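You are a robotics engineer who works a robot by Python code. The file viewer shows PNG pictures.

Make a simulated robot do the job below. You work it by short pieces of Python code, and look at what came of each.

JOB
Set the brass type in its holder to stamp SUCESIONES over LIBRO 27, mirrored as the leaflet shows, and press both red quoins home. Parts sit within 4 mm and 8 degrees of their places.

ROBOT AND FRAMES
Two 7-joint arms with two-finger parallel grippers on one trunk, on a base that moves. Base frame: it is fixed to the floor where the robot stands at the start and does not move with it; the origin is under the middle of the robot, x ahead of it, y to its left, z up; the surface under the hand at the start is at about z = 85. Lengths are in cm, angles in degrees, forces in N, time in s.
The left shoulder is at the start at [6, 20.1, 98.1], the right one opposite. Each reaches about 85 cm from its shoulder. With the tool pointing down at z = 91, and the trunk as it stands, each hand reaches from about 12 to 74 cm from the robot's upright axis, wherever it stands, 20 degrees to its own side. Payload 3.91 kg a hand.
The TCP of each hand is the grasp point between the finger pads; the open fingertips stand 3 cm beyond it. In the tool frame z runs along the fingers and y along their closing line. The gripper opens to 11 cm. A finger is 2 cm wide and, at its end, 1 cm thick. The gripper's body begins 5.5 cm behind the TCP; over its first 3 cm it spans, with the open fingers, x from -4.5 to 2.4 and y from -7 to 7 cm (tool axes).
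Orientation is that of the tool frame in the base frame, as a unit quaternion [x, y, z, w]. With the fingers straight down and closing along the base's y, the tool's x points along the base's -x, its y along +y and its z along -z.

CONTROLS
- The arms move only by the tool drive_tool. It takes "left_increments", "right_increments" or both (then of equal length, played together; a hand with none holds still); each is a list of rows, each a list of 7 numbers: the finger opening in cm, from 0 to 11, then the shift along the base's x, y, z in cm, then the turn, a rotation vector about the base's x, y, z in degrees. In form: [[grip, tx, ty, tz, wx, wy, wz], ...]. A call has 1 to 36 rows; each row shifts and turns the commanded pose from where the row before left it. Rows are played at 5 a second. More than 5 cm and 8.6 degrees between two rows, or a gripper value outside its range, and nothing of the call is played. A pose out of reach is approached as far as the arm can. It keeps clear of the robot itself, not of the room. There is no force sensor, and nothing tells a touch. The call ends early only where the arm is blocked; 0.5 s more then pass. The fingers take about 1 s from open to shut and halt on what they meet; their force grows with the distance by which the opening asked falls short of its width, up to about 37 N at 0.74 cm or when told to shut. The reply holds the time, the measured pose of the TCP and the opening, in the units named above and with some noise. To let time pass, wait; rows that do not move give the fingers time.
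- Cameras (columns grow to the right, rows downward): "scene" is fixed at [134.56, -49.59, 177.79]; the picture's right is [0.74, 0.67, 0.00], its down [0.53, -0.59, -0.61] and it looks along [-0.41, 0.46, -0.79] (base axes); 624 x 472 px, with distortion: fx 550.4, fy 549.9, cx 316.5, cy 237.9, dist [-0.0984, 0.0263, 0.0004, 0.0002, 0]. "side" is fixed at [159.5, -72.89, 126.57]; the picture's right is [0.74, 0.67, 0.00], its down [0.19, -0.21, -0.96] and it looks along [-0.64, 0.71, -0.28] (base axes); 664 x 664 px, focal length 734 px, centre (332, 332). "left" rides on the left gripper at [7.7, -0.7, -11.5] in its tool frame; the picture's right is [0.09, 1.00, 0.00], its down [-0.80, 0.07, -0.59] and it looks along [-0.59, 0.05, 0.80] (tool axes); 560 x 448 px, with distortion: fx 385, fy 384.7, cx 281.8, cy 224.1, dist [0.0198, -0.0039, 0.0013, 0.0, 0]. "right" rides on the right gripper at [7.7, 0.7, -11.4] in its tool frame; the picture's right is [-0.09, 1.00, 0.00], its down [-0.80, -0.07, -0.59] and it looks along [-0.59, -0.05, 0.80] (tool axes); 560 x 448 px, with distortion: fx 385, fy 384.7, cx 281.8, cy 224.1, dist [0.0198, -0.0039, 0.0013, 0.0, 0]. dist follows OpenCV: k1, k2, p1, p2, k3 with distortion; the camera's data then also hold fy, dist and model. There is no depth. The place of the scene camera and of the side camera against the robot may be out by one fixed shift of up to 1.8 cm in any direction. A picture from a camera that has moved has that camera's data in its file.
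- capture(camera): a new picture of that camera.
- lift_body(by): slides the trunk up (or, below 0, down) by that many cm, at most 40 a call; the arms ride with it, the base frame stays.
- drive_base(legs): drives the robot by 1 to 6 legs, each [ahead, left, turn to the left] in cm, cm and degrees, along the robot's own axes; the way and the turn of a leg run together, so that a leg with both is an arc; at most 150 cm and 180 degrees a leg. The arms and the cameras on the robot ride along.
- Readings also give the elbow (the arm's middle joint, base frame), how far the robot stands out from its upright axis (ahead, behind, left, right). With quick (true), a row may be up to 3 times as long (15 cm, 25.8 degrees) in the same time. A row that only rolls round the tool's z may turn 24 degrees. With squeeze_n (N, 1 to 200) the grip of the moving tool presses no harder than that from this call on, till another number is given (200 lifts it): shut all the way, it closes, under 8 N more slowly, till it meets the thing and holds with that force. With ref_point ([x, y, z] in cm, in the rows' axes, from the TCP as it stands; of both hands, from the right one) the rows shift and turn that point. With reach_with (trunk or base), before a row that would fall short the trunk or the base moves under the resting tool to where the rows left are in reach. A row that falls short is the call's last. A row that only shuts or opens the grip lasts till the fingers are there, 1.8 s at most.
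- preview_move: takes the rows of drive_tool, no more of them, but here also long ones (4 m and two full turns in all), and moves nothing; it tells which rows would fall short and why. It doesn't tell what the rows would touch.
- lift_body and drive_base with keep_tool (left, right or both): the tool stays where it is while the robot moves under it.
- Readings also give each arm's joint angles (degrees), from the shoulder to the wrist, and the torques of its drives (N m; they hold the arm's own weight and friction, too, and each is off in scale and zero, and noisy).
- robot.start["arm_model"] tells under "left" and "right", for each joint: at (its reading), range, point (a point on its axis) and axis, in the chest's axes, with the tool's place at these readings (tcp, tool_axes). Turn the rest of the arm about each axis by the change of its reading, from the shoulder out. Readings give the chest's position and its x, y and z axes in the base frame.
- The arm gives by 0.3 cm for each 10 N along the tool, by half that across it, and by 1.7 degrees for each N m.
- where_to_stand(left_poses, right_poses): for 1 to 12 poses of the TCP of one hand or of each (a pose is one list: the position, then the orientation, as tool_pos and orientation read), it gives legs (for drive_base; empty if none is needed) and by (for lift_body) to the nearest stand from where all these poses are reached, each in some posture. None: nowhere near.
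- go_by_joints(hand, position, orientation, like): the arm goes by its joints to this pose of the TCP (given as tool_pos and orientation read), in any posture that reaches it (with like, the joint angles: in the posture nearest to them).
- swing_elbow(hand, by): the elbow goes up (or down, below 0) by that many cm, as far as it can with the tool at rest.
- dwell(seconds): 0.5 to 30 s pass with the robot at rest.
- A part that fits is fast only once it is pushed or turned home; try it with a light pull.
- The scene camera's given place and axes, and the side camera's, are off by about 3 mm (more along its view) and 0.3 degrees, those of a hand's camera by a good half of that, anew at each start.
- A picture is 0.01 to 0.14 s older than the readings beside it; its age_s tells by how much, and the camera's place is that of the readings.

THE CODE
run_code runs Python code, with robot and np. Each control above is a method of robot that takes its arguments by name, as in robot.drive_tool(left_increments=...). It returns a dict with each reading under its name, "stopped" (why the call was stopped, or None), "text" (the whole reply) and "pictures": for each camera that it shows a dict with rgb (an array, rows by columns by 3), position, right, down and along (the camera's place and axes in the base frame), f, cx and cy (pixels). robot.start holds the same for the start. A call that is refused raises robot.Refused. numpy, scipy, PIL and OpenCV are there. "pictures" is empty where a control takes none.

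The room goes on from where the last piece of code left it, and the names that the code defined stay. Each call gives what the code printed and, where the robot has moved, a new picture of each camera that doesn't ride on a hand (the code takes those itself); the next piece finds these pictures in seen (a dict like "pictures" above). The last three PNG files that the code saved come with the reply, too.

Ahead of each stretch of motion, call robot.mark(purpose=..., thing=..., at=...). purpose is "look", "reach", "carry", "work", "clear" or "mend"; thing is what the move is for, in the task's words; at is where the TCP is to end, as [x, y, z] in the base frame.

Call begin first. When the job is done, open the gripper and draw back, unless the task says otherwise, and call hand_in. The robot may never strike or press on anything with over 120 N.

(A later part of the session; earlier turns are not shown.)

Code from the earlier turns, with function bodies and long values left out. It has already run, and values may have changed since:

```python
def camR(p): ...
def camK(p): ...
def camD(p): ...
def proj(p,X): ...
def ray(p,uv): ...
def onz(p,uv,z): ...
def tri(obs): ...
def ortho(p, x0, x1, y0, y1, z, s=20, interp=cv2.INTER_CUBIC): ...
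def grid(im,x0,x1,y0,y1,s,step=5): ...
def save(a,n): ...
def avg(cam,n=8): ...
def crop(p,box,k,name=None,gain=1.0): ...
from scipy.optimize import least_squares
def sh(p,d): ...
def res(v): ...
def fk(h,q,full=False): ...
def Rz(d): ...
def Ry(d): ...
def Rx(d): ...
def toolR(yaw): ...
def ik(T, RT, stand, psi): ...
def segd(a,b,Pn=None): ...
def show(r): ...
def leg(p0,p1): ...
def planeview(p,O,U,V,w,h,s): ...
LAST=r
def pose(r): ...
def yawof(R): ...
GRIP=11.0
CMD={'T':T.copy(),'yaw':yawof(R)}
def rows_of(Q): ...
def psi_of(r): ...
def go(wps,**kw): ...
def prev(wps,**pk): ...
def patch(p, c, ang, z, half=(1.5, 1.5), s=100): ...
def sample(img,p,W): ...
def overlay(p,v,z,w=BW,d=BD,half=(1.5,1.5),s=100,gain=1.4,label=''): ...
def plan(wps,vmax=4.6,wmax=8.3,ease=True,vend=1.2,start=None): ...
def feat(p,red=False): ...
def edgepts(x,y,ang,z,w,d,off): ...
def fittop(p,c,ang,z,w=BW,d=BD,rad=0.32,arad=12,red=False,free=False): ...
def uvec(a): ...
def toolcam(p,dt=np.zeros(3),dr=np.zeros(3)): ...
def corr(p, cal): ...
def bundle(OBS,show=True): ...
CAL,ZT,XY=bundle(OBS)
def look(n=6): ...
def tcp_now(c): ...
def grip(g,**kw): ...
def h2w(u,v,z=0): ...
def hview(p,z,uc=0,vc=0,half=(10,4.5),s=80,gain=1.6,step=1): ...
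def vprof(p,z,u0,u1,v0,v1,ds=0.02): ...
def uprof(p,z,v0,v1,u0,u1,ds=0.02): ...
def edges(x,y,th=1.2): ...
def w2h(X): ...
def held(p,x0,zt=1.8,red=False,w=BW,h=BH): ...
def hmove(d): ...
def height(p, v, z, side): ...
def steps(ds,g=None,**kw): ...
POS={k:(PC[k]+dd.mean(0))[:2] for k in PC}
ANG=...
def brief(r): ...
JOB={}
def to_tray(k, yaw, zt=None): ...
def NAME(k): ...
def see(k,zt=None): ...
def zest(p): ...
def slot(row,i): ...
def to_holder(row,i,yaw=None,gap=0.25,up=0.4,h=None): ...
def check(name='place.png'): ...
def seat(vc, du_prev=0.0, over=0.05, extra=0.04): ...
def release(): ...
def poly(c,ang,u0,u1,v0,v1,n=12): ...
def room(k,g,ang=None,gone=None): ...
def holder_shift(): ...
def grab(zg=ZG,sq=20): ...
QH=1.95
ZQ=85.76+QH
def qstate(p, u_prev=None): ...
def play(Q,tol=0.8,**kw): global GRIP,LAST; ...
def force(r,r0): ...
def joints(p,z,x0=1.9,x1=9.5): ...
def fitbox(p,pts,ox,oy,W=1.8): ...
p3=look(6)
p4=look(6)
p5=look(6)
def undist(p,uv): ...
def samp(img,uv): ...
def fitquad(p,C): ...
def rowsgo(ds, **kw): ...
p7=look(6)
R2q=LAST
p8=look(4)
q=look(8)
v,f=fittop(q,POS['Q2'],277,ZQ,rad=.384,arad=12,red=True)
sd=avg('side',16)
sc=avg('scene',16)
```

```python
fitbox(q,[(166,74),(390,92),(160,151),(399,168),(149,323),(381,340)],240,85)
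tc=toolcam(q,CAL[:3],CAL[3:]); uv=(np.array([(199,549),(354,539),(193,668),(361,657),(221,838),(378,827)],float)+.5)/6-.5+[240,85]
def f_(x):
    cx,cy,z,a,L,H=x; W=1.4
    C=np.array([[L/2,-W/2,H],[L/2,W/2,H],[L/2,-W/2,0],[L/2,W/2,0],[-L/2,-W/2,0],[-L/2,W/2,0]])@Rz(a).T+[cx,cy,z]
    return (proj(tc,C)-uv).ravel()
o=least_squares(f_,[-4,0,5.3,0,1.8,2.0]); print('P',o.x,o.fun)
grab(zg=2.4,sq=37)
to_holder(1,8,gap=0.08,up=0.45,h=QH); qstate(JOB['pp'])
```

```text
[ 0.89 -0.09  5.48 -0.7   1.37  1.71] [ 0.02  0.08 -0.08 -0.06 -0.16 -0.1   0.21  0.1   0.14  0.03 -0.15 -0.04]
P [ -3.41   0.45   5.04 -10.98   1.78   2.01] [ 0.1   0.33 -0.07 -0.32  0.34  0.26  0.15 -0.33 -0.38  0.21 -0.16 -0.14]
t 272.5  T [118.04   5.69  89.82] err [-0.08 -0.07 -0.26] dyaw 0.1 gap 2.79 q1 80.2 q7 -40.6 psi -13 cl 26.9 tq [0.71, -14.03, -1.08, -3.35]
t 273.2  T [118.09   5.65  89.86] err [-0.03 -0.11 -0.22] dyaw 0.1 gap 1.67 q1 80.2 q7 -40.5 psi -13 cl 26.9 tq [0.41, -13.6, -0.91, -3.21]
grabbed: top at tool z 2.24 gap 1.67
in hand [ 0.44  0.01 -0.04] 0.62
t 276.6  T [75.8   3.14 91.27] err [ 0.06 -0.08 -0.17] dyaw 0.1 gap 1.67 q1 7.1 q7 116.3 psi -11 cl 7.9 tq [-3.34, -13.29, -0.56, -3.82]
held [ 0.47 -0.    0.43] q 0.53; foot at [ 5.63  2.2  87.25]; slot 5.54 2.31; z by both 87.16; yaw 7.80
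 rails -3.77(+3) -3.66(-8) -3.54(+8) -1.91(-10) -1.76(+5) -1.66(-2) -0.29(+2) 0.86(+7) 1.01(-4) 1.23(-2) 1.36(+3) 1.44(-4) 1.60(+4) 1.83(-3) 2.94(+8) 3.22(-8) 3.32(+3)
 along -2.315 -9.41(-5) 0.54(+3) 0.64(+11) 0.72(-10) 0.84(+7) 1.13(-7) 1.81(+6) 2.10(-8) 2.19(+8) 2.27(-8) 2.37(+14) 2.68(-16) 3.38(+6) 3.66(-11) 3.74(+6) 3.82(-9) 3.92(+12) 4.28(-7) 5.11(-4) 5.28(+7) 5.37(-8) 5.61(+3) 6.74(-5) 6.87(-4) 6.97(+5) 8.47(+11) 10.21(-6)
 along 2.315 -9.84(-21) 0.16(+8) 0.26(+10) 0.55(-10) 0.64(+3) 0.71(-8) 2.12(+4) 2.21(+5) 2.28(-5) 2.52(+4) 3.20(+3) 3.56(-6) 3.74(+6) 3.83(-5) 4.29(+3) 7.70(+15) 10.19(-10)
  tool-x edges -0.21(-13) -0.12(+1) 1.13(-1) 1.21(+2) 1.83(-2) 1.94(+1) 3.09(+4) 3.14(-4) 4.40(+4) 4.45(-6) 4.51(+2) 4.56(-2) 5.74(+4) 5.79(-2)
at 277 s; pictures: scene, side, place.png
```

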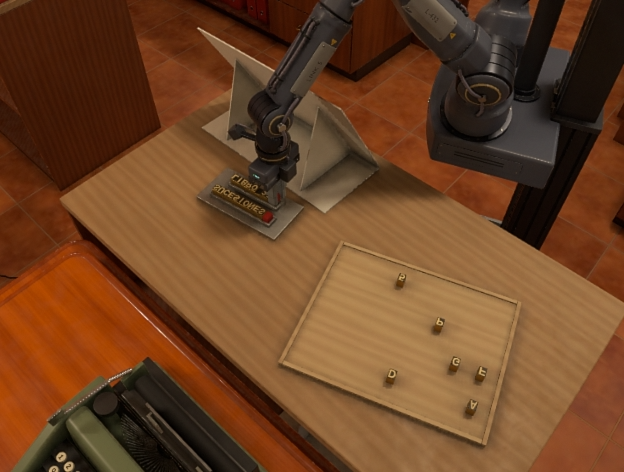

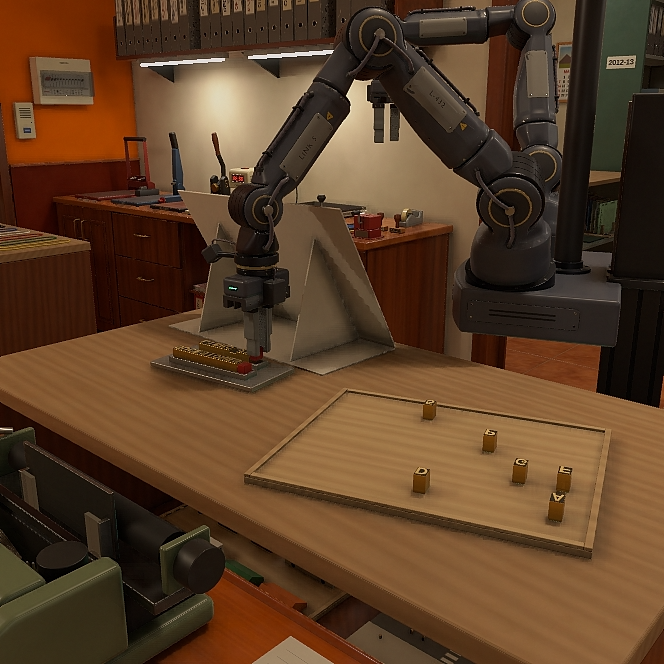

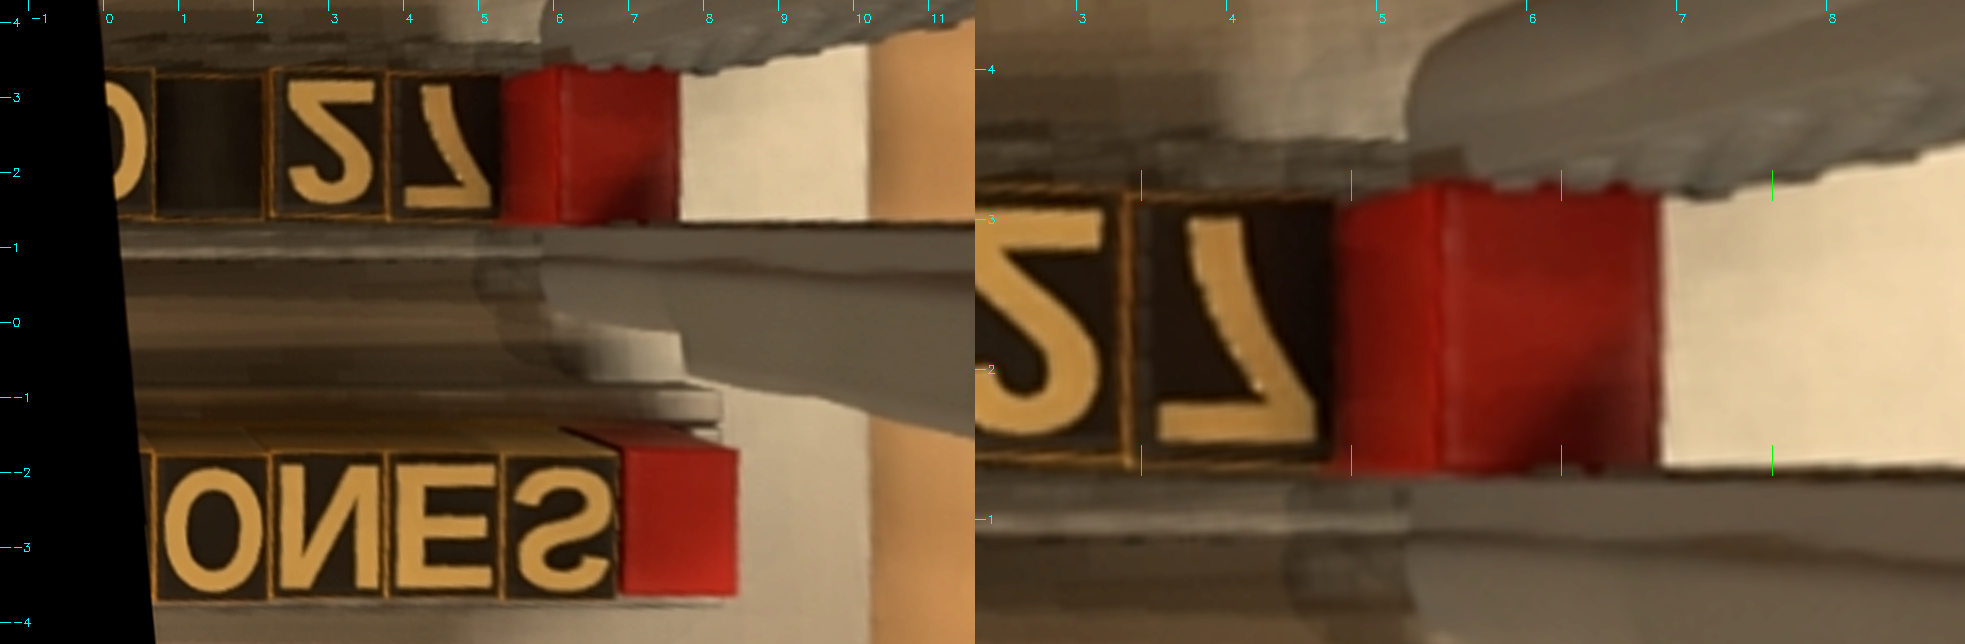

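```python
robot.mark(purpose='carry',thing='red quoin',at=[75.6,3.25,90.15])
steps([(-0.14,0.07,-0.1),(0,0,-0.3),(0,0,-0.4),(0,0,-0.35)])
R4q=LAST; p9=check('seated.png'); qstate(p9); print(p9['T'])
```

```text
t 277.8  T [75.6   3.04 90.16] err [ 0.01 -0.23 -0.13] dyaw 0.2 gap 1.67 q1 7.9 q7 116.2 psi -11 cl 7.4 tq [-4.87, -13.12, 0.1, -4.04]
held [ 0.5  -0.01  0.19] q 0.70; foot at [ 5.51  2.36 86.13]; slot 5.54 2.31; z by both 86.05; yaw 7.79
 rails -3.72(+3) -3.64(-8) -3.52(+6) -1.88(-7) -1.72(+7) -1.63(-3) -0.25(+2) 0.38(-2) 0.93(+7) 1.07(-4) 1.31(-2) 1.42(+2) 1.50(-4) 1.67(+6) 1.94(-4) 3.01(+9) 3.29(-11) 3.41(+3) 3.48(-4)
 along -2.315 -8.81(-4) 0.73(+11) 0.81(-10) 0.93(+7) 1.22(-7) 1.91(+7) 2.20(-8) 2.29(+9) 2.37(-9) 2.48(+14) 2.78(-16) 3.49(+6) 3.78(-13) 3.86(+6) 3.93(-9) 4.04(+13) 4.40(-7) 5.24(-3) 5.41(+7) 5.49(-8) 5.72(+3) 6.88(-5) 7.01(-3) 7.10(+4) 8.61(+10) 10.21(-5)
 along 2.315 -9.30(-18) -0.05(+5) 0.34(+9) 0.62(-11) 0.72(+4) 0.78(-8) 2.18(+4) 2.29(+6) 2.36(-5) 2.60(+4) 2.66(+4) 3.64(-6) 3.83(+5) 3.91(-5) 4.43(+3) 5.38(+4) 6.97(+13) 10.18(-9)
  tool-x edges -0.21(-12) -0.12(+1) 1.13(-1) 1.25(-3) 1.37(+8) 2.40(-7) 2.48(+1) 2.59(+6) 2.65(-4) 3.03(+1) 3.13(+2) 3.45(-1) 3.56(-1) 3.89(+1) 4.01(+2) 4.06(-4) 4.16(-3) 5.44(+6) 5.49(-5) 5.94(+1)
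[75.68  3.27 90.32]
at 278 s; pictures: scene, side, seated.png
```

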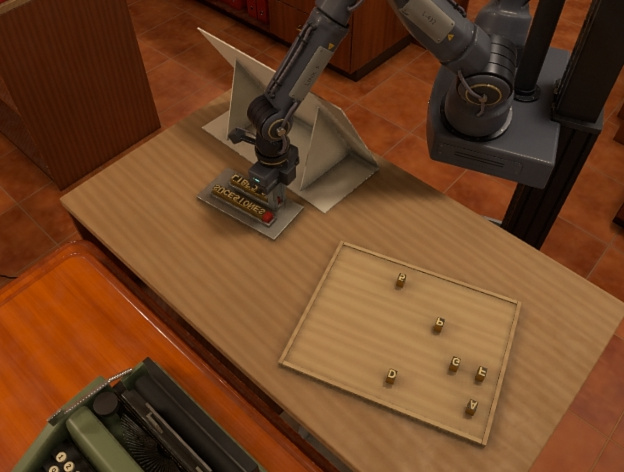

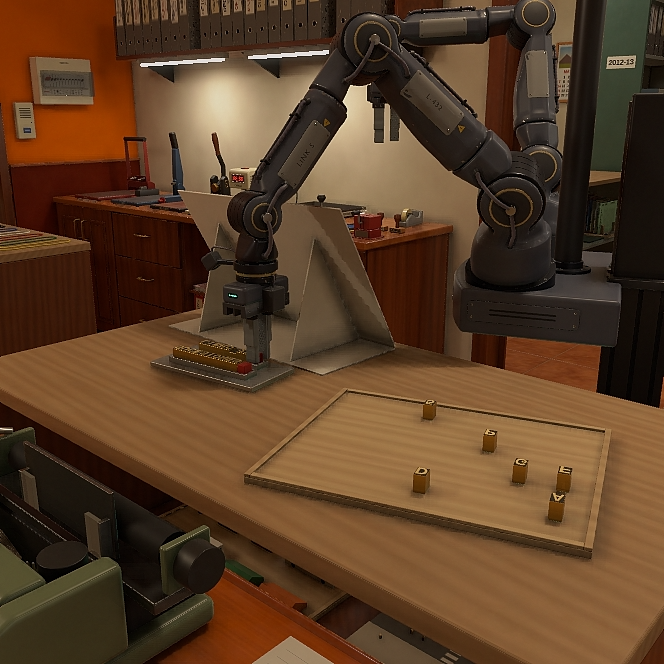

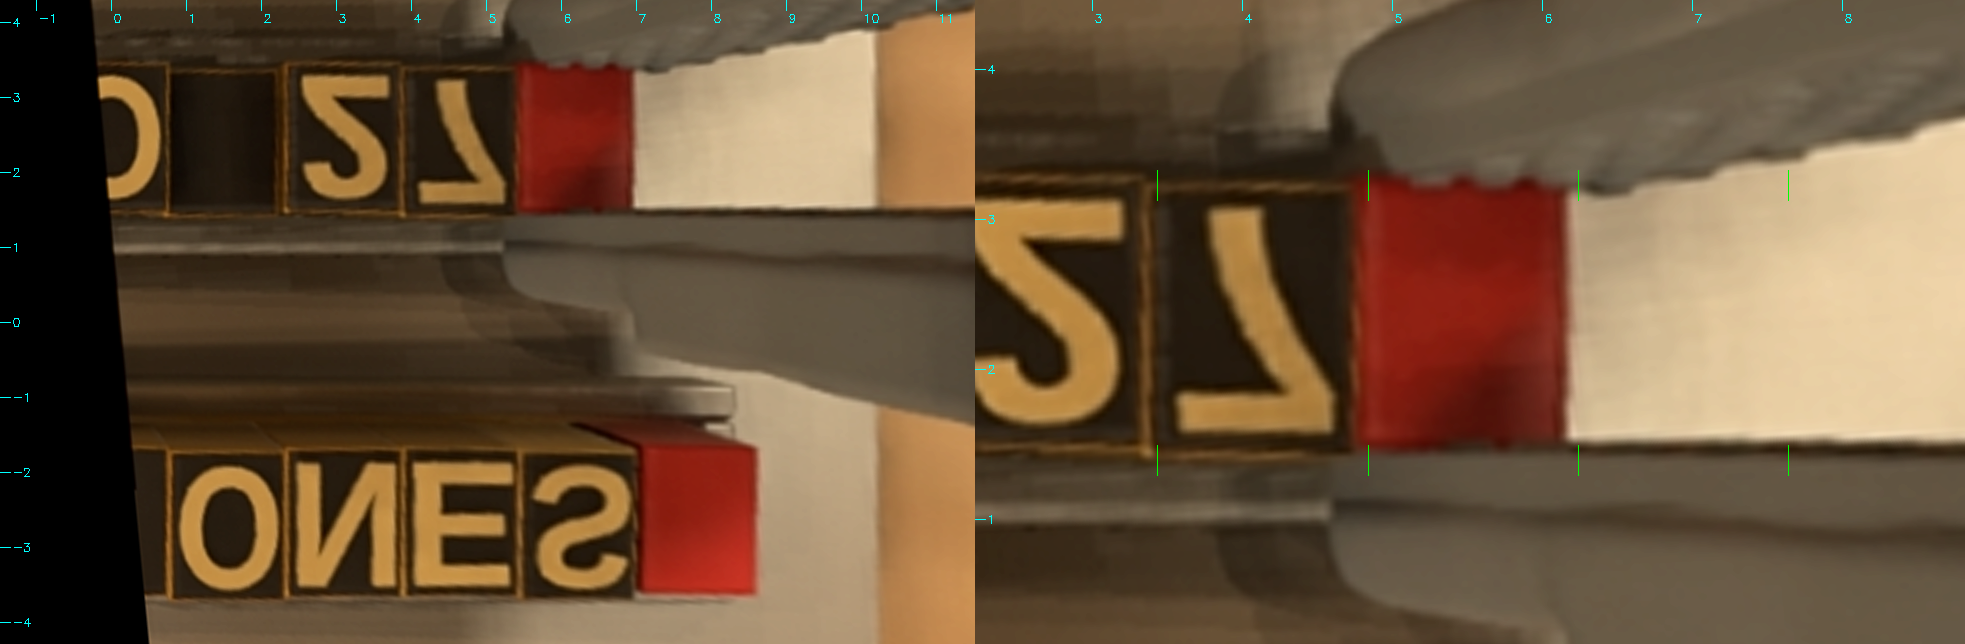

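```python
robot.mark(purpose='work',thing='red quoin',at=[75.6,3.25,90.15])
steps([(0,0,-0.3),(0,0,-0.5),(0,0,-0.5),(0,0,-0.35),(0,0,0),(0,0,0)],tol=3)
pa=look(6); qstate(pa); print(pa['T'],force(LAST,R4q))
steps([(0,0,0.45),(0,0,0.4),(0,0,0.25),(0,0,0.15)],tol=3); print(force(LAST,R4q))
steps([(0,0,0)]*4,squeeze_n=1.5)
pb=look(6); qstate(pb); print(pb['T'],force(LAST,R4q))
steps([(0,0,0.2),(0,0,0.2),(0,0,0.2)])
pc=look(6); qstate(pc); print(pc['T'],force(LAST,R4q))
save(np.hstack([crop(q,(230,90,350,220),4,None,1.8) for q in (pa,pb,pc)]),'b.png')
```

```text
t 279.0  T [75.7   3.17 90.14] err [ 0.11 -0.1   1.5 ] dyaw 0.1 gap 1.67 q1 8.5 q7 115.7 psi -11 cl 7.2 tq [-1.8, -0.81, 3.59, 0.01]
  tool-x edges -0.21(-11) 1.21(-2) 1.34(+6) 2.40(-8) 2.48(+1) 2.59(+7) 2.66(-4) 3.07(+1) 3.53(-1) 3.55(-1) 3.92(+1) 4.02(+4) 4.08(-4) 4.19(-3) 5.49(+6) 5.54(-4)
[75.82  3.31 90.14] [ -5.39  -3.63 -36.69]
t 280.1  T [75.71  3.16 90.15] err [ 0.12 -0.11  0.26] dyaw 0.1 gap 1.67 q1 8.0 q7 115.8 psi -11 cl 7.3 tq [-4.95, -10.65, 1.15, -3.72]
[-2.63 -1.07 -7.67]
t 281.1  T [75.84  3.11 90.07] err [ 0.25 -0.16  0.18] dyaw 0.1 gap 1.78 q1 8.3 q7 115.7 psi -11 cl 7.5 tq [-5.07, -12.0, 0.86, -3.54]
  tool-x edges -0.35(-11) 1.00(-2) 1.12(+4) 1.17(-4) 1.29(+5) 2.37(-6) 2.55(+5) 2.61(-4) 3.07(+1) 3.46(-1) 3.87(+1) 3.99(+6) 4.04(-5) 4.11(+2) 4.16(-4) 5.46(+8) 5.52(-5)
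[75.81  3.2  90.12] [-1.05  0.67 -2.93]
t 281.9  T [75.66  3.1  90.25] err [ 0.07 -0.17 -0.24] dyaw 0.1 gap 1.81 q1 8.0 q7 115.8 psi -10 cl 7.6 tq [-5.49, -14.73, -0.51, -4.24]
  tool-x edges -0.30(-9) 1.08(-3) 1.16(+3) 1.21(-2) 1.33(+6) 2.37(-4) 2.57(+4) 2.63(-4) 3.88(+1) 3.99(+6) 4.04(-5) 4.11(+1) 4.16(-3) 5.44(+6) 5.49(-4)
[75.72  3.25 90.21] [1.23 1.42 5.63]
at 282 s; pictures: scene, side, b.png
```

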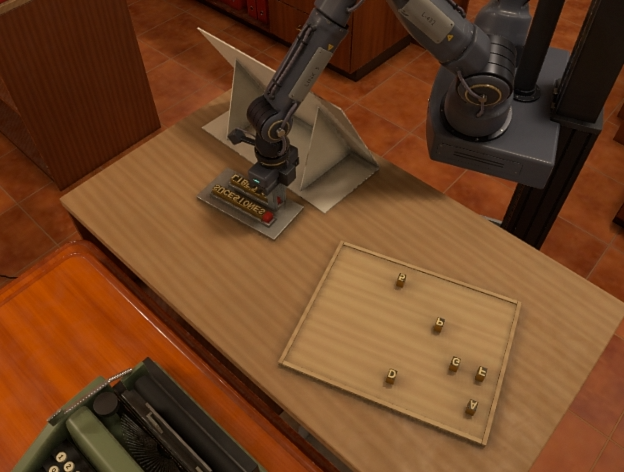

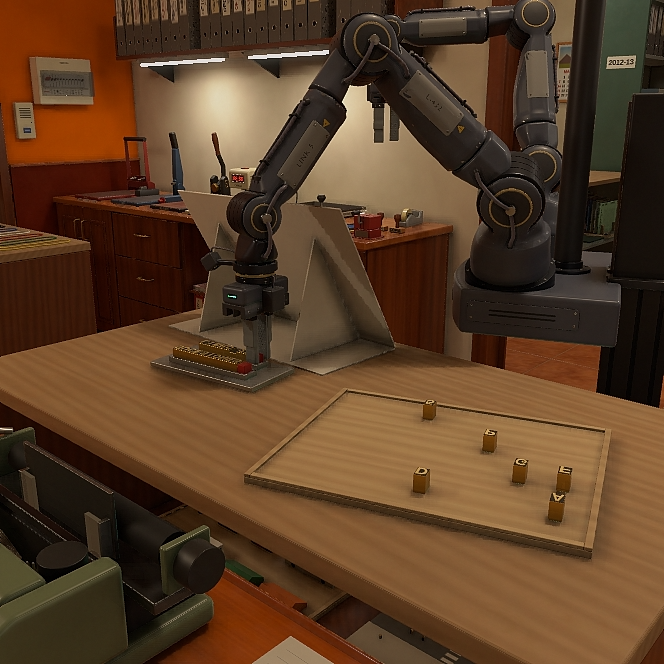

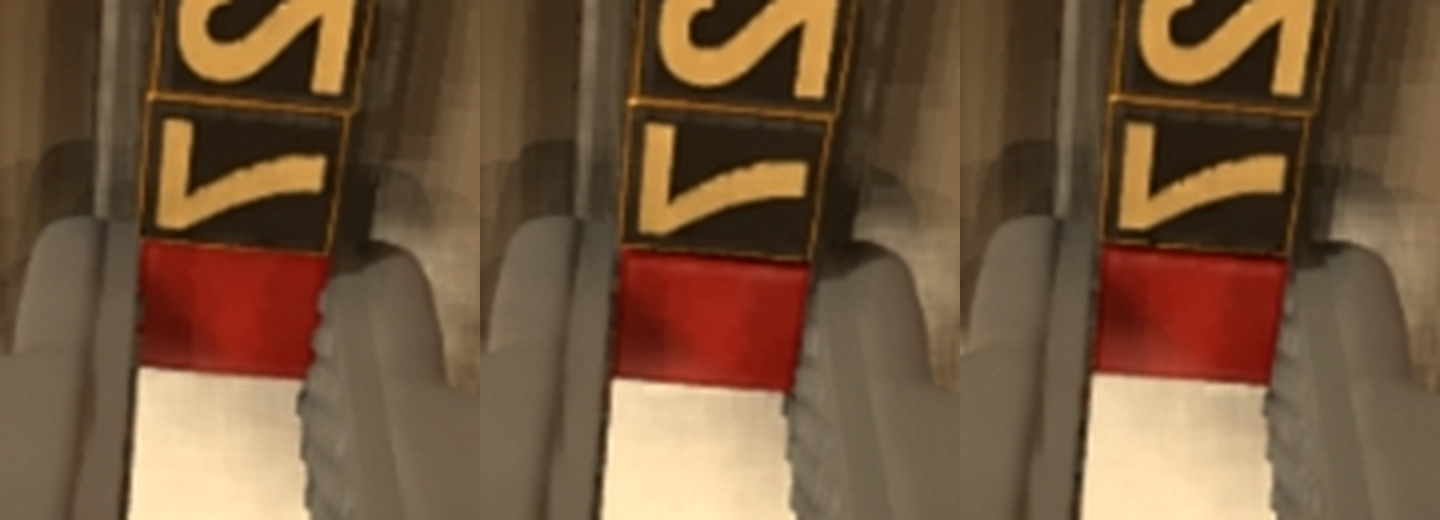

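```python
def strip(p,y0,y1,zl):
    tc=toolcam(p,CAL[:3],CAL[3:]); xs=np.arange(-2.5,6,.005); ys=np.linspace(y0,y1,8); Y,X=np.meshgrid(ys,xs)
    W=np.stack([X,Y,np.full_like(X,zl)],-1); return xs,sample(p['rgb']@np.array([.3,.59,.11]),tc,W).mean(1),sample(p['rgb'][...,0].astype(float),tc,W).mean(1)
for n,p_,zl in [('p3',p3,3.05),('p4',p4,2.9),('p5',p5,2.2),('p7',p7,3.15),('p8',p8,2.9)]:
    xs,l,r_=strip(p_,-.8,-.72,zl); print(n,edges(xs,r_,3.0))
save(np.hstack([crop(q,(255,95,325,175),5,None,1.8) for q in (p3,p4,p7,p8)]),'b.png')
save(np.hstack([crop(q,(110,60,350,220),3,None,1.8) for q in (p9,pc)]),'a.png')
```

```text
p3 -0.01(-5) 2.90(-3) 4.24(+3) 4.30(-3) 5.65(+5) 5.71(-7)
p4 2.83(+4) 2.88(-3) 4.25(+3) 4.28(-3) 4.38(+3) 4.64(-3) 5.65(+5) 5.70(-6)
p5 -0.10(-5) 2.75(+4) 4.16(+4) 4.20(-3) 5.55(+5) 5.62(-4)
p7 0.03(-6) 2.83(+3) 2.98(+5) 4.12(-4) 4.22(+4) 4.29(-4) 4.36(+5) 4.65(-5) 5.19(+5) 5.55(-5) 5.64(+5) 5.70(-5)
p8 2.95(-3) 3.06(+5) 4.19(-4) 4.31(+3) 4.38(-3) 4.45(+4) 4.71(-6) 5.26(+5) 5.62(-4) 5.70(+7) 5.77(-5)
at 282 s; pictures: b.png, a.png
```

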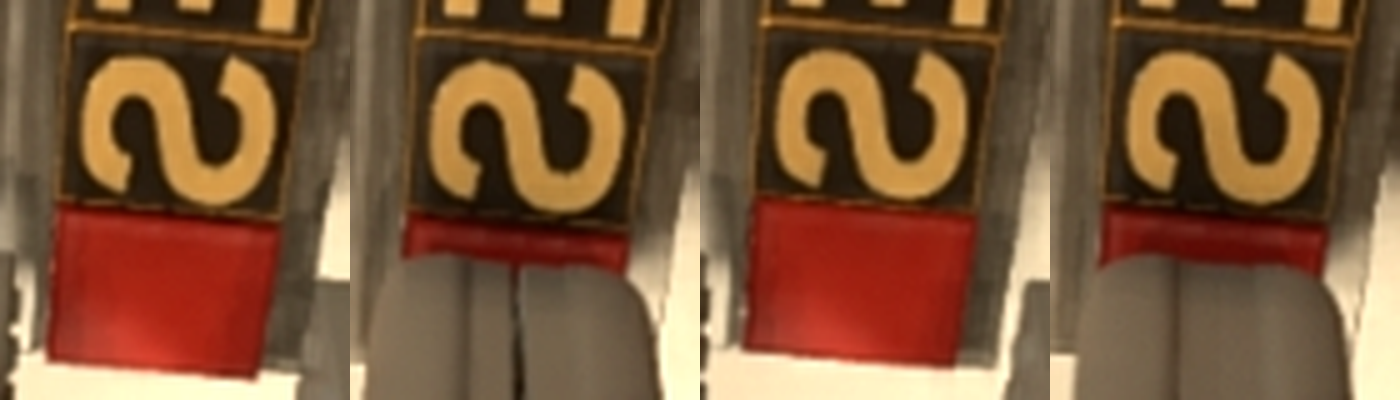

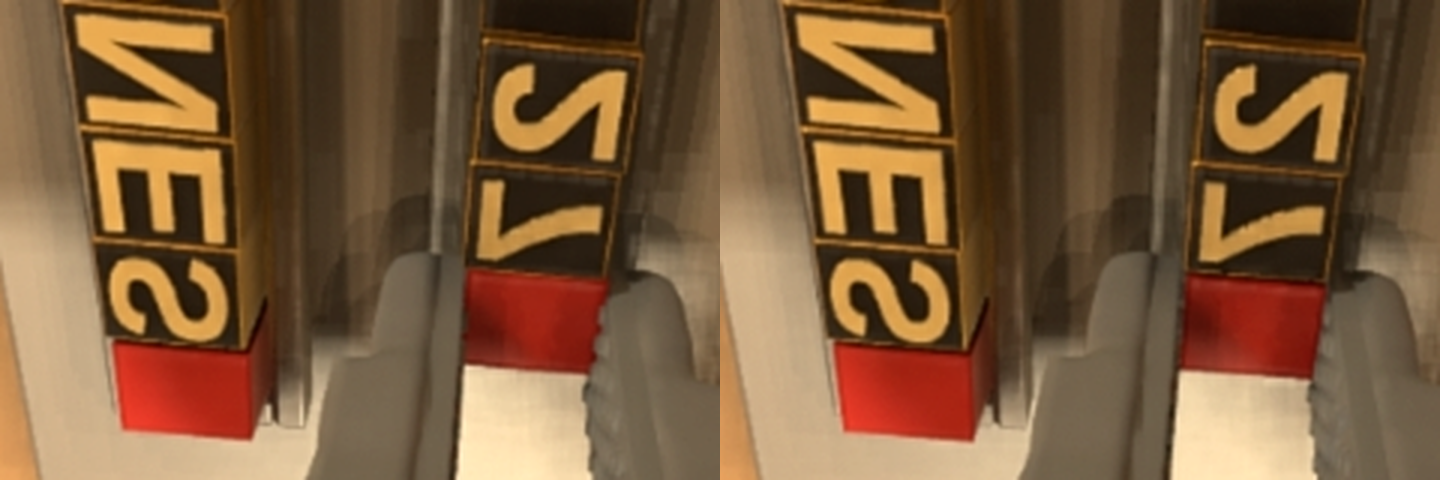

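```python
robot.mark(purpose='clear',thing='red quoin',at=[float(CMD['T'][0]),float(CMD['T'][1]),91.9])
grip(2.5)
pd=look(6); qstate(pd)
T=CMD['T'].copy(); e=np.array([77.70,-1.11,90.45]); y=CMD['yaw']
w=[(T+[0.05,0,1.45],y,2.5),(np.r_[(T[:2]+e[:2])/2,92.7],y,2.5),(e+[0.03,0,1.5],y,2.5),(e,y,2.5)]
Q=plan(w,vend=0.8); print(np.array([np.r_[w2h(q[:3])] for q in Q]).round(2)); txt=prev(w); print(txt[:200])
save(np.hstack([crop(q,(230,90,350,220),4,None,1.8) for q in (pb,pc,pd)]),'b.png')
```

```text
t 282.7  T [75.39  3.27 90.61] err [-0.2   0.    0.12] dyaw -0.0 gap 2.48 q1 7.7 q7 116.0 psi -11 cl 7.6 tq [-3.43, -12.93, -0.49, -3.83]
  tool-x edges -0.18(-8) 1.16(-3) 1.24(+1) 1.41(+8) 2.41(-8) 2.60(+3) 2.67(-4) 2.97(+5) 3.55(-3) 3.66(-4) 3.89(+1) 3.99(+5) 4.05(-4) 4.16(-4) 5.40(+5) 5.45(-2) 5.76(+4)
[[ 5.91  2.38 90.49]
 [ 6.06  2.12 92.23]
 [ 6.89 -0.6  92.64]
 [ 7.45 -2.24 91.7 ]
 [ 7.42 -2.24 90.45]]
every row is in reach
at 283 s; pictures: scene, side, b.png
```

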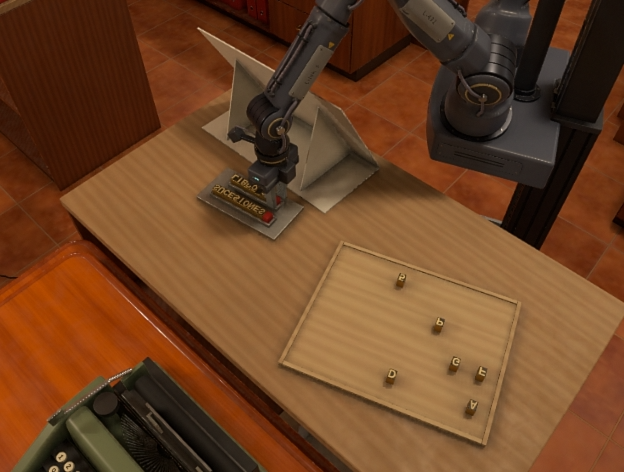

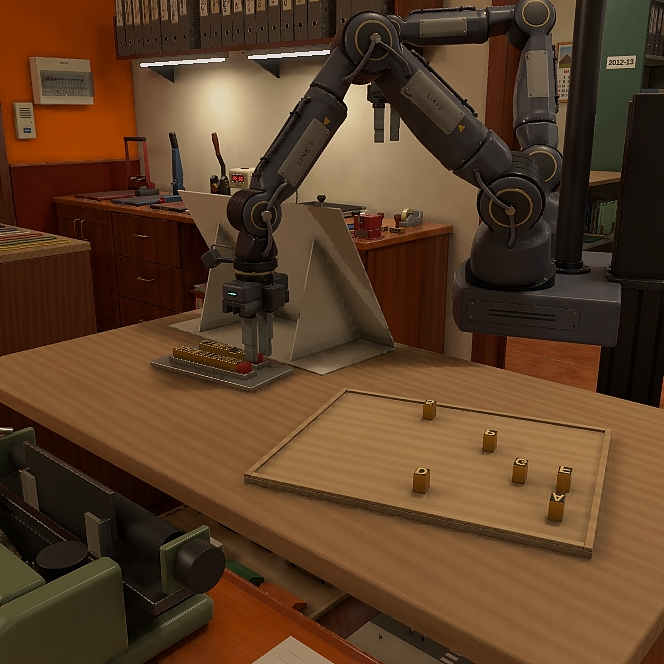

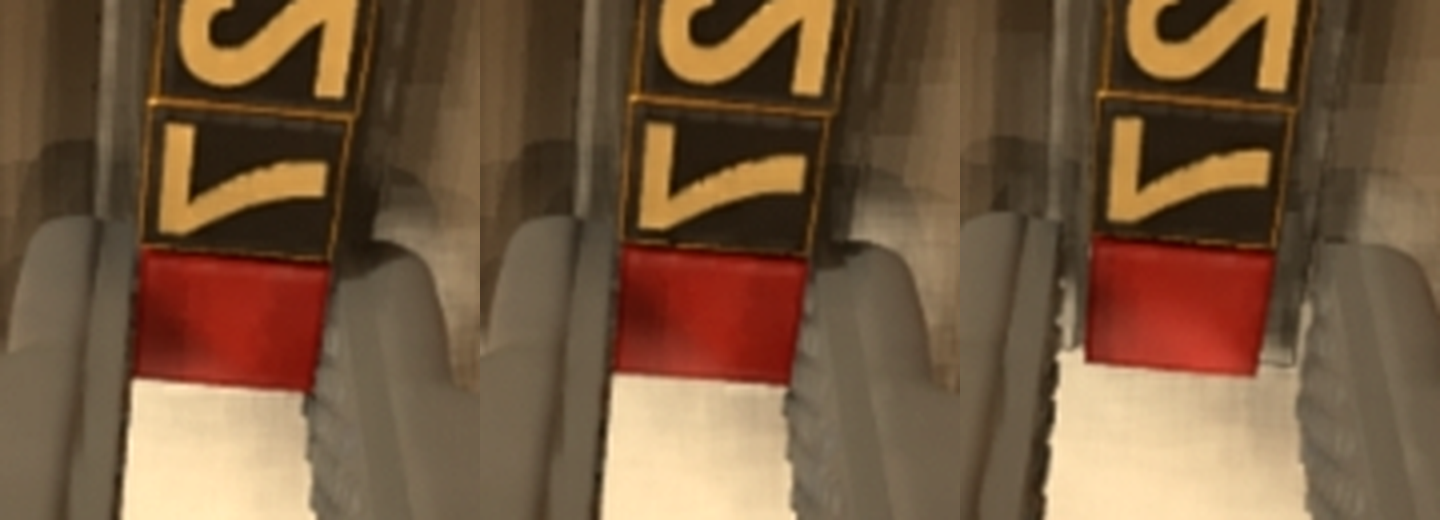

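```python
robot.mark(purpose='reach',thing='red quoin',at=[77.7,-1.11,90.45])
d=w2h(e)-w2h(CMD['T']); print(d)
rowsgo([(0.03,0,0.8,2.6),(0.07,0,1.0,2.7),(0.25*(d[0]-.1),0.2*d[1],0.5,2.7),(0.45*(d[0]-.1),0.45*d[1],0.1,2.7),(0.3*(d[0]-.1),0.3*d[1],-0.2,2.7),(0,0.05*d[1],-0.5,2.7),(0,0,-0.7,2.7),(0,0,-0.65,2.7),(0,0,d[2]-0.35,2.6)])
pe=look(8); qstate(pe); print(pe['T'],CMD)
tc=toolcam(pe,CAL[:3],CAL[3:]); print(fittop(tc,(0.5,0),0,2.5,rad=.256,arad=0,red=True))
save(np.hstack([crop(q,(230,90,350,220),6,None,1.8) for q in (p5,pe)]),'b.png')
```

```text
[ 1.5  -4.62 -0.04]
t 285.5  T [77.73 -1.41 90.4 ] err [ 0.03 -0.3  -0.05] dyaw -0.0 gap 2.4 q1 14.6 q7 111.3 psi -12 cl 10.4 tq [-4.09, -14.26, -1.02, -4.06]
  tool-x edges -0.17(-11) 1.17(-1) 1.33(-2) 2.66(+4) 2.70(-5) 4.05(+6) 4.12(-7) 5.46(+7) 5.52(-6)
[77.73 -1.18 90.49] {'T': array([77.7 , -1.11, 90.45]), 'yaw': np.float64(367.7)}
(array([0.39, 0.08, 0.87]), np.float64(0.6625212985633601))
at 286 s; pictures: scene, side, b.png
```

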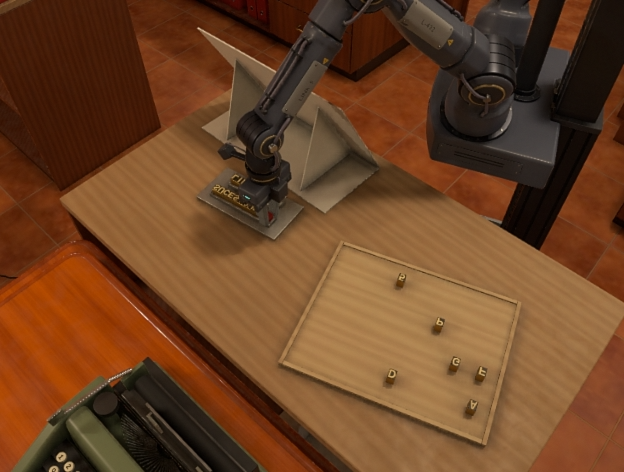

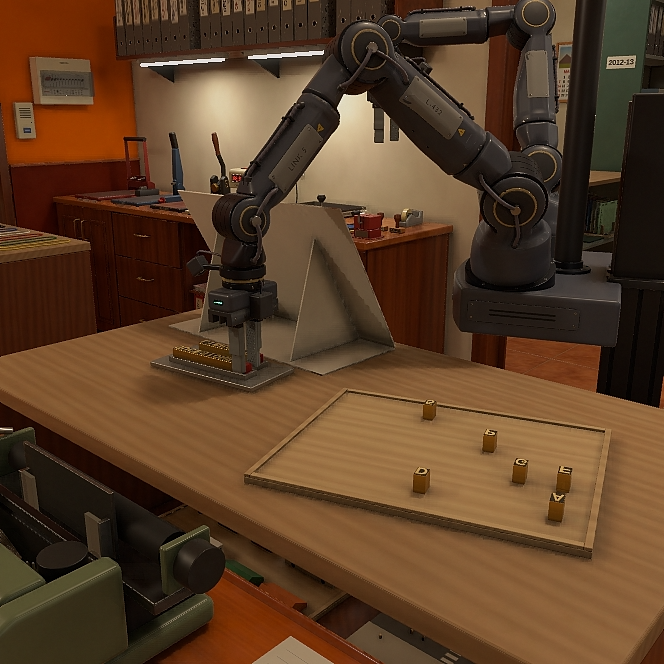

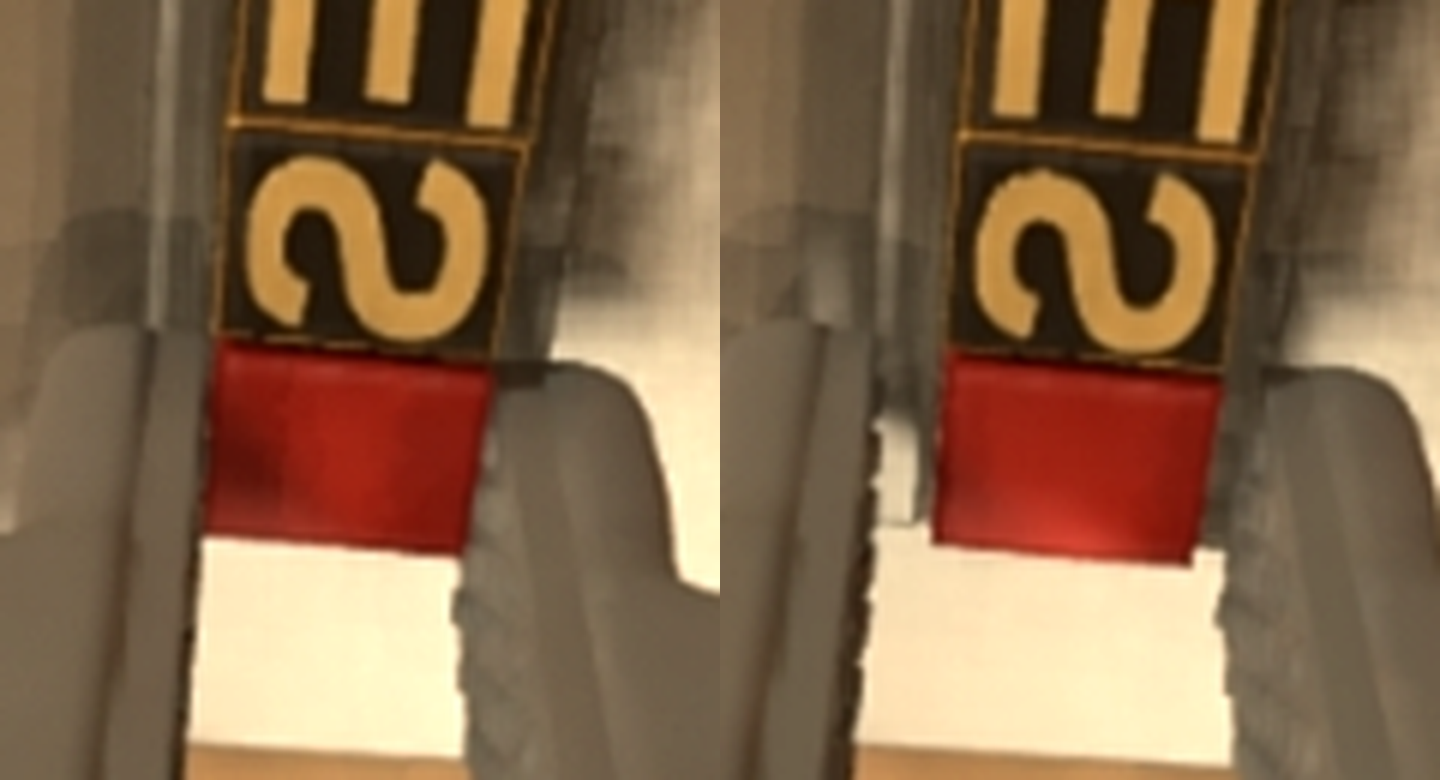

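```python
robot.mark(purpose='work',thing='red quoin',at=[77.7,-1.05,90.75])
rowsgo([(0.03,0.07,0,2.15),(0,0,0,2.15)])
rowsgo([(0,0,0,1.72),(0,0,0,1.72),(0,0,0,1.72)],squeeze_n=1); R5q=LAST
pf=look(8); qstate(pf); print(pf['T'],CMD)
tc=toolcam(pf,CAL[:3],CAL[3:]); print(fittop(tc,(0.5,0),0,2.5,rad=.256,arad=0,red=True))
save(np.hstack([crop(q,(230,90,350,220),6,None,1.8) for q in (pe,pf)]),'b.png')
```

```text
t 286.7  T [77.77 -1.18 90.4 ] err [ 0.05 -0.14 -0.05] dyaw -0.0 gap 1.9 q1 14.6 q7 111.1 psi -12 cl 10.2 tq [-4.07, -14.11, -0.82, -3.9]
t 288.3  T [77.67 -1.19 90.42] err [-0.05 -0.15 -0.03] dyaw -0.0 gap 2.9 q1 14.8 q7 111.0 psi -13 cl 10.2 tq [-4.11, -14.49, -0.99, -4.38]
  tool-x edges -0.12(-11) 1.25(-2) 1.36(+1) 1.41(-2) 2.25(-1) 2.73(+6) 2.79(-4) 4.15(+6) 4.21(-5) 5.12(+1) 5.55(+6) 5.63(-7)
[77.73 -1.07 90.49] {'T': array([77.72, -1.04, 90.45]), 'yaw': np.float64(367.7)}
(array([0.46, 0.05, 0.69]), np.float64(0.6593559981830306))
at 289 s; pictures: scene, side, b.png
```

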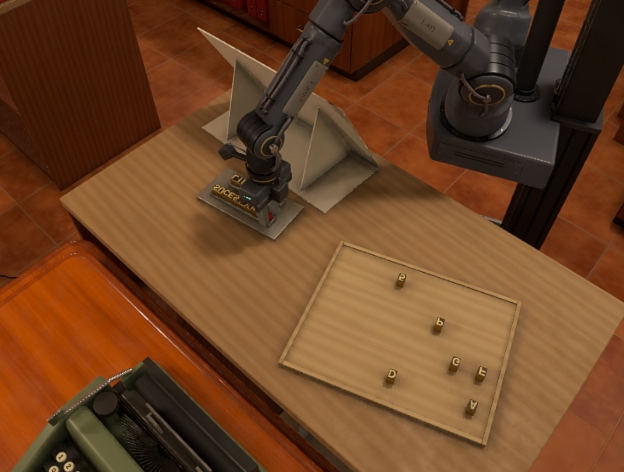

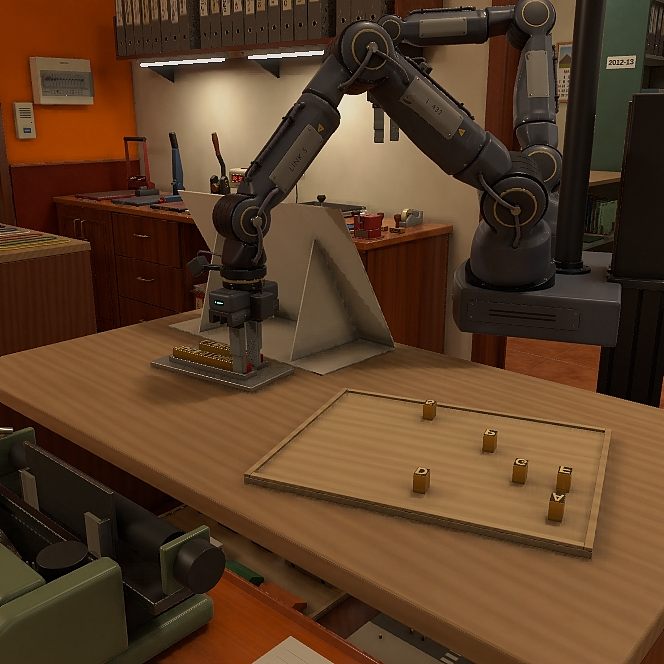

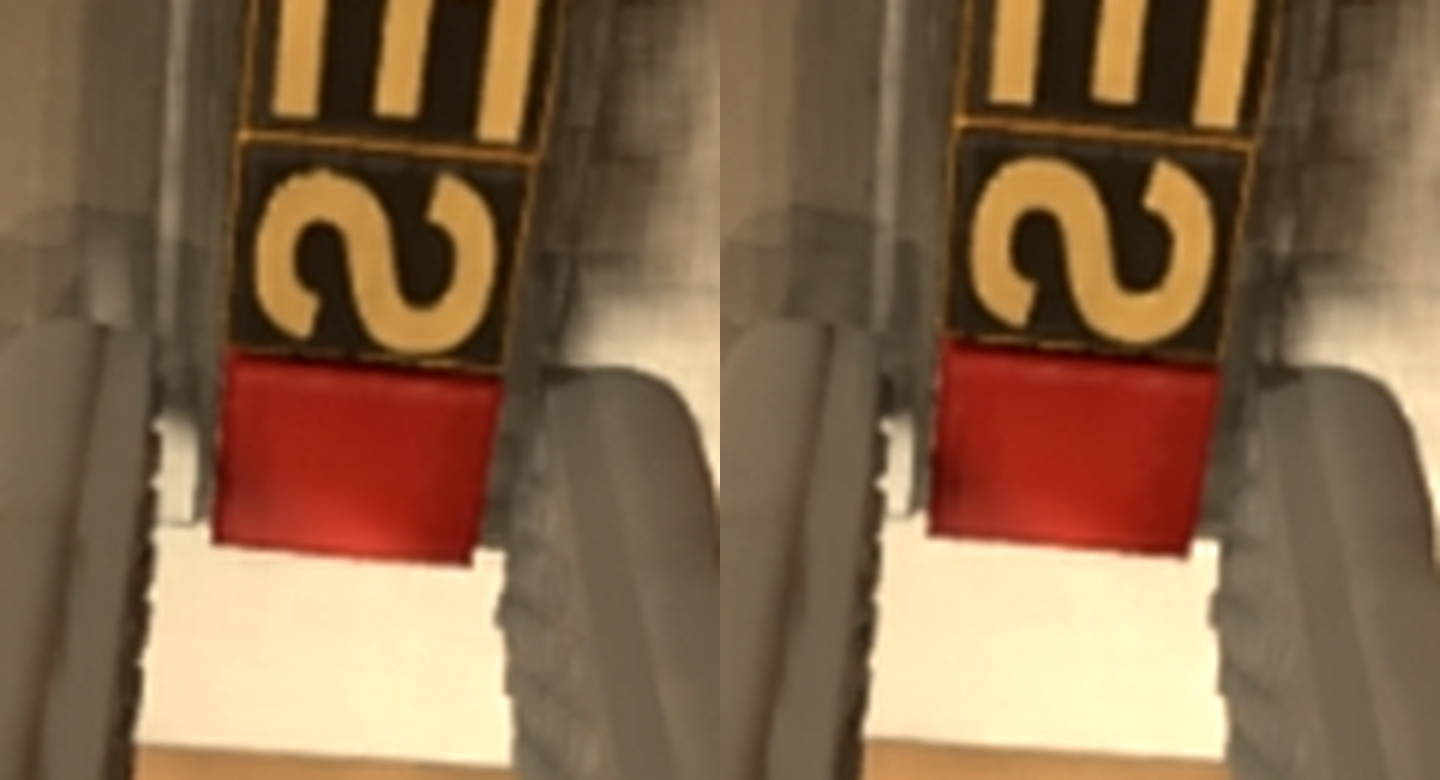

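```python
r=robot.capture(camera='left'); print(r['text'][:400])
```

```text
taken
at 289 s; pictures: none, as the robot has not moved
```

```python
rowsgo([(0,0,0,0)]*5,squeeze_n=1.5); R5q=LAST
pf=look(8); qstate(pf); print(pf['T'],CMD)
tc=toolcam(pf,CAL[:3],CAL[3:]); print(fittop(tc,(0.5,0),0,2.5,rad=.256,arad=0,red=True))
save(np.hstack([crop(q,(230,90,350,220),6,None,1.8) for q in (pe,pf)]),'b.png')
```

```text
t 290.4  T [77.67 -1.18 90.45] err [-0.05 -0.14  0.  ] dyaw -0.0 gap 1.78 q1 14.8 q7 111.0 psi -13 cl 10.2 tq [-3.24, -14.32, -1.3, -4.43]
  tool-x edges -0.12(-11) 1.24(-3) 1.33(+3) 1.38(-2) 1.70(+1) 1.82(+1) 2.25(-1) 2.36(-2) 2.59(+1) 2.73(+5) 2.79(-4) 2.89(+3) 4.04(-1) 4.14(+5) 4.19(-6) 4.26(+3) 4.52(-3) 5.09(+3) 5.44(-3) 5.55(+6) 5.61(-7) 5.97(+1)
[77.71 -1.05 90.52] {'T': array([77.72, -1.04, 90.45]), 'yaw': np.float64(367.7)}
(array([0.46, 0.01, 0.45]), np.float64(0.631005337555296))
at 290 s; pictures: scene, side, b.png
```

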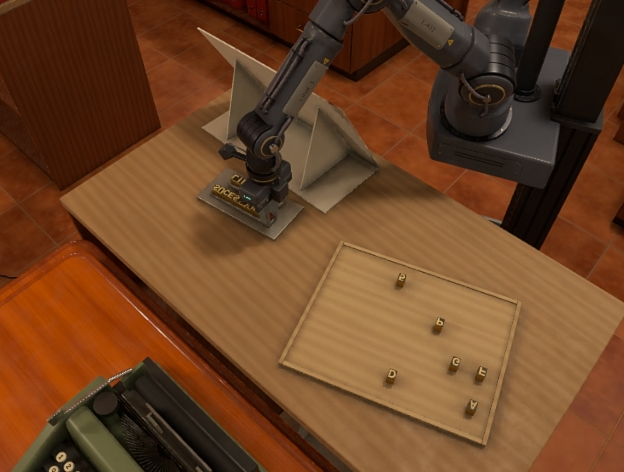

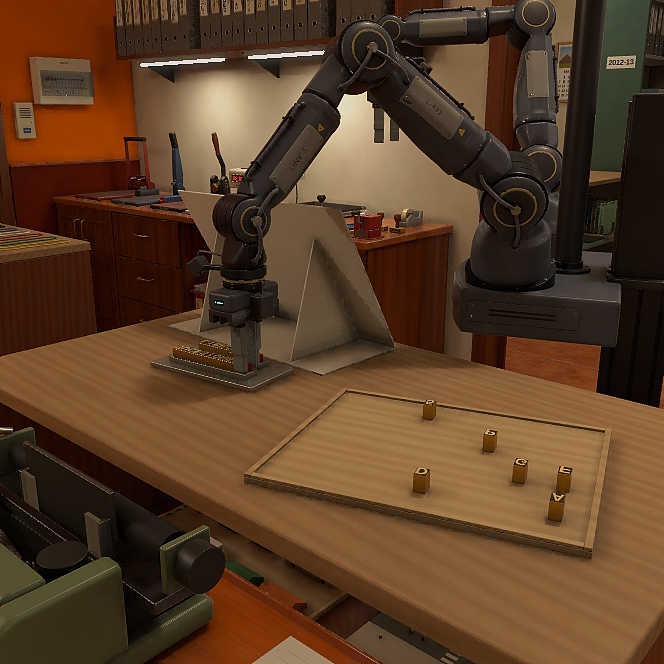

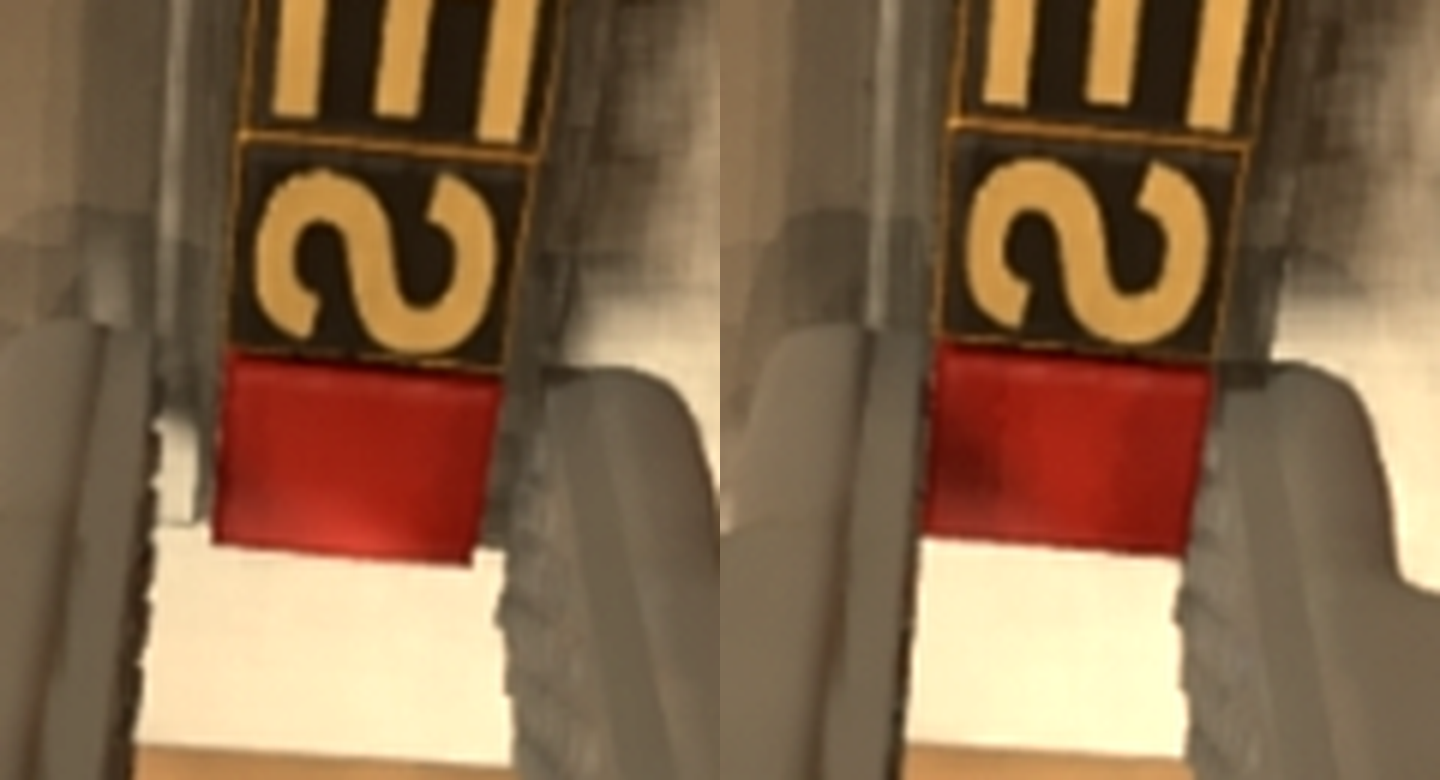

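```python
steps([(0,0,0.07),(0,0,0.07),(0,0,0.07)])
pg=look(8); qstate(pg); print(pg['T'],force(LAST,R5q))
save(np.hstack([crop(q,(230,90,350,220),6,None,1.8) for q in (pf,pg)]),'b.png')
```

```text
t 291.8  T [77.74 -1.18 90.59] err [ 0.02 -0.14 -0.07] dyaw -0.0 gap 1.81 q1 14.6 q7 111.1 psi -13 cl 10.3 tq [-4.34, -15.43, -1.51, -4.44]
  tool-x edges 0.00(-9) 1.32(-2) 1.41(+2) 1.78(+2) 2.29(-1) 2.41(-2) 2.70(+1) 2.80(+4) 2.85(-4) 2.96(+2) 4.10(-3) 4.19(+6) 4.25(-7) 4.32(+4) 4.51(-1) 4.60(-3) 5.14(+3) 5.48(-3) 5.54(-1) 5.59(+6) 5.65(-5)
[77.88 -1.16 90.61] [0.23 2.22 4.33]
at 292 s; pictures: scene, side, b.png
```

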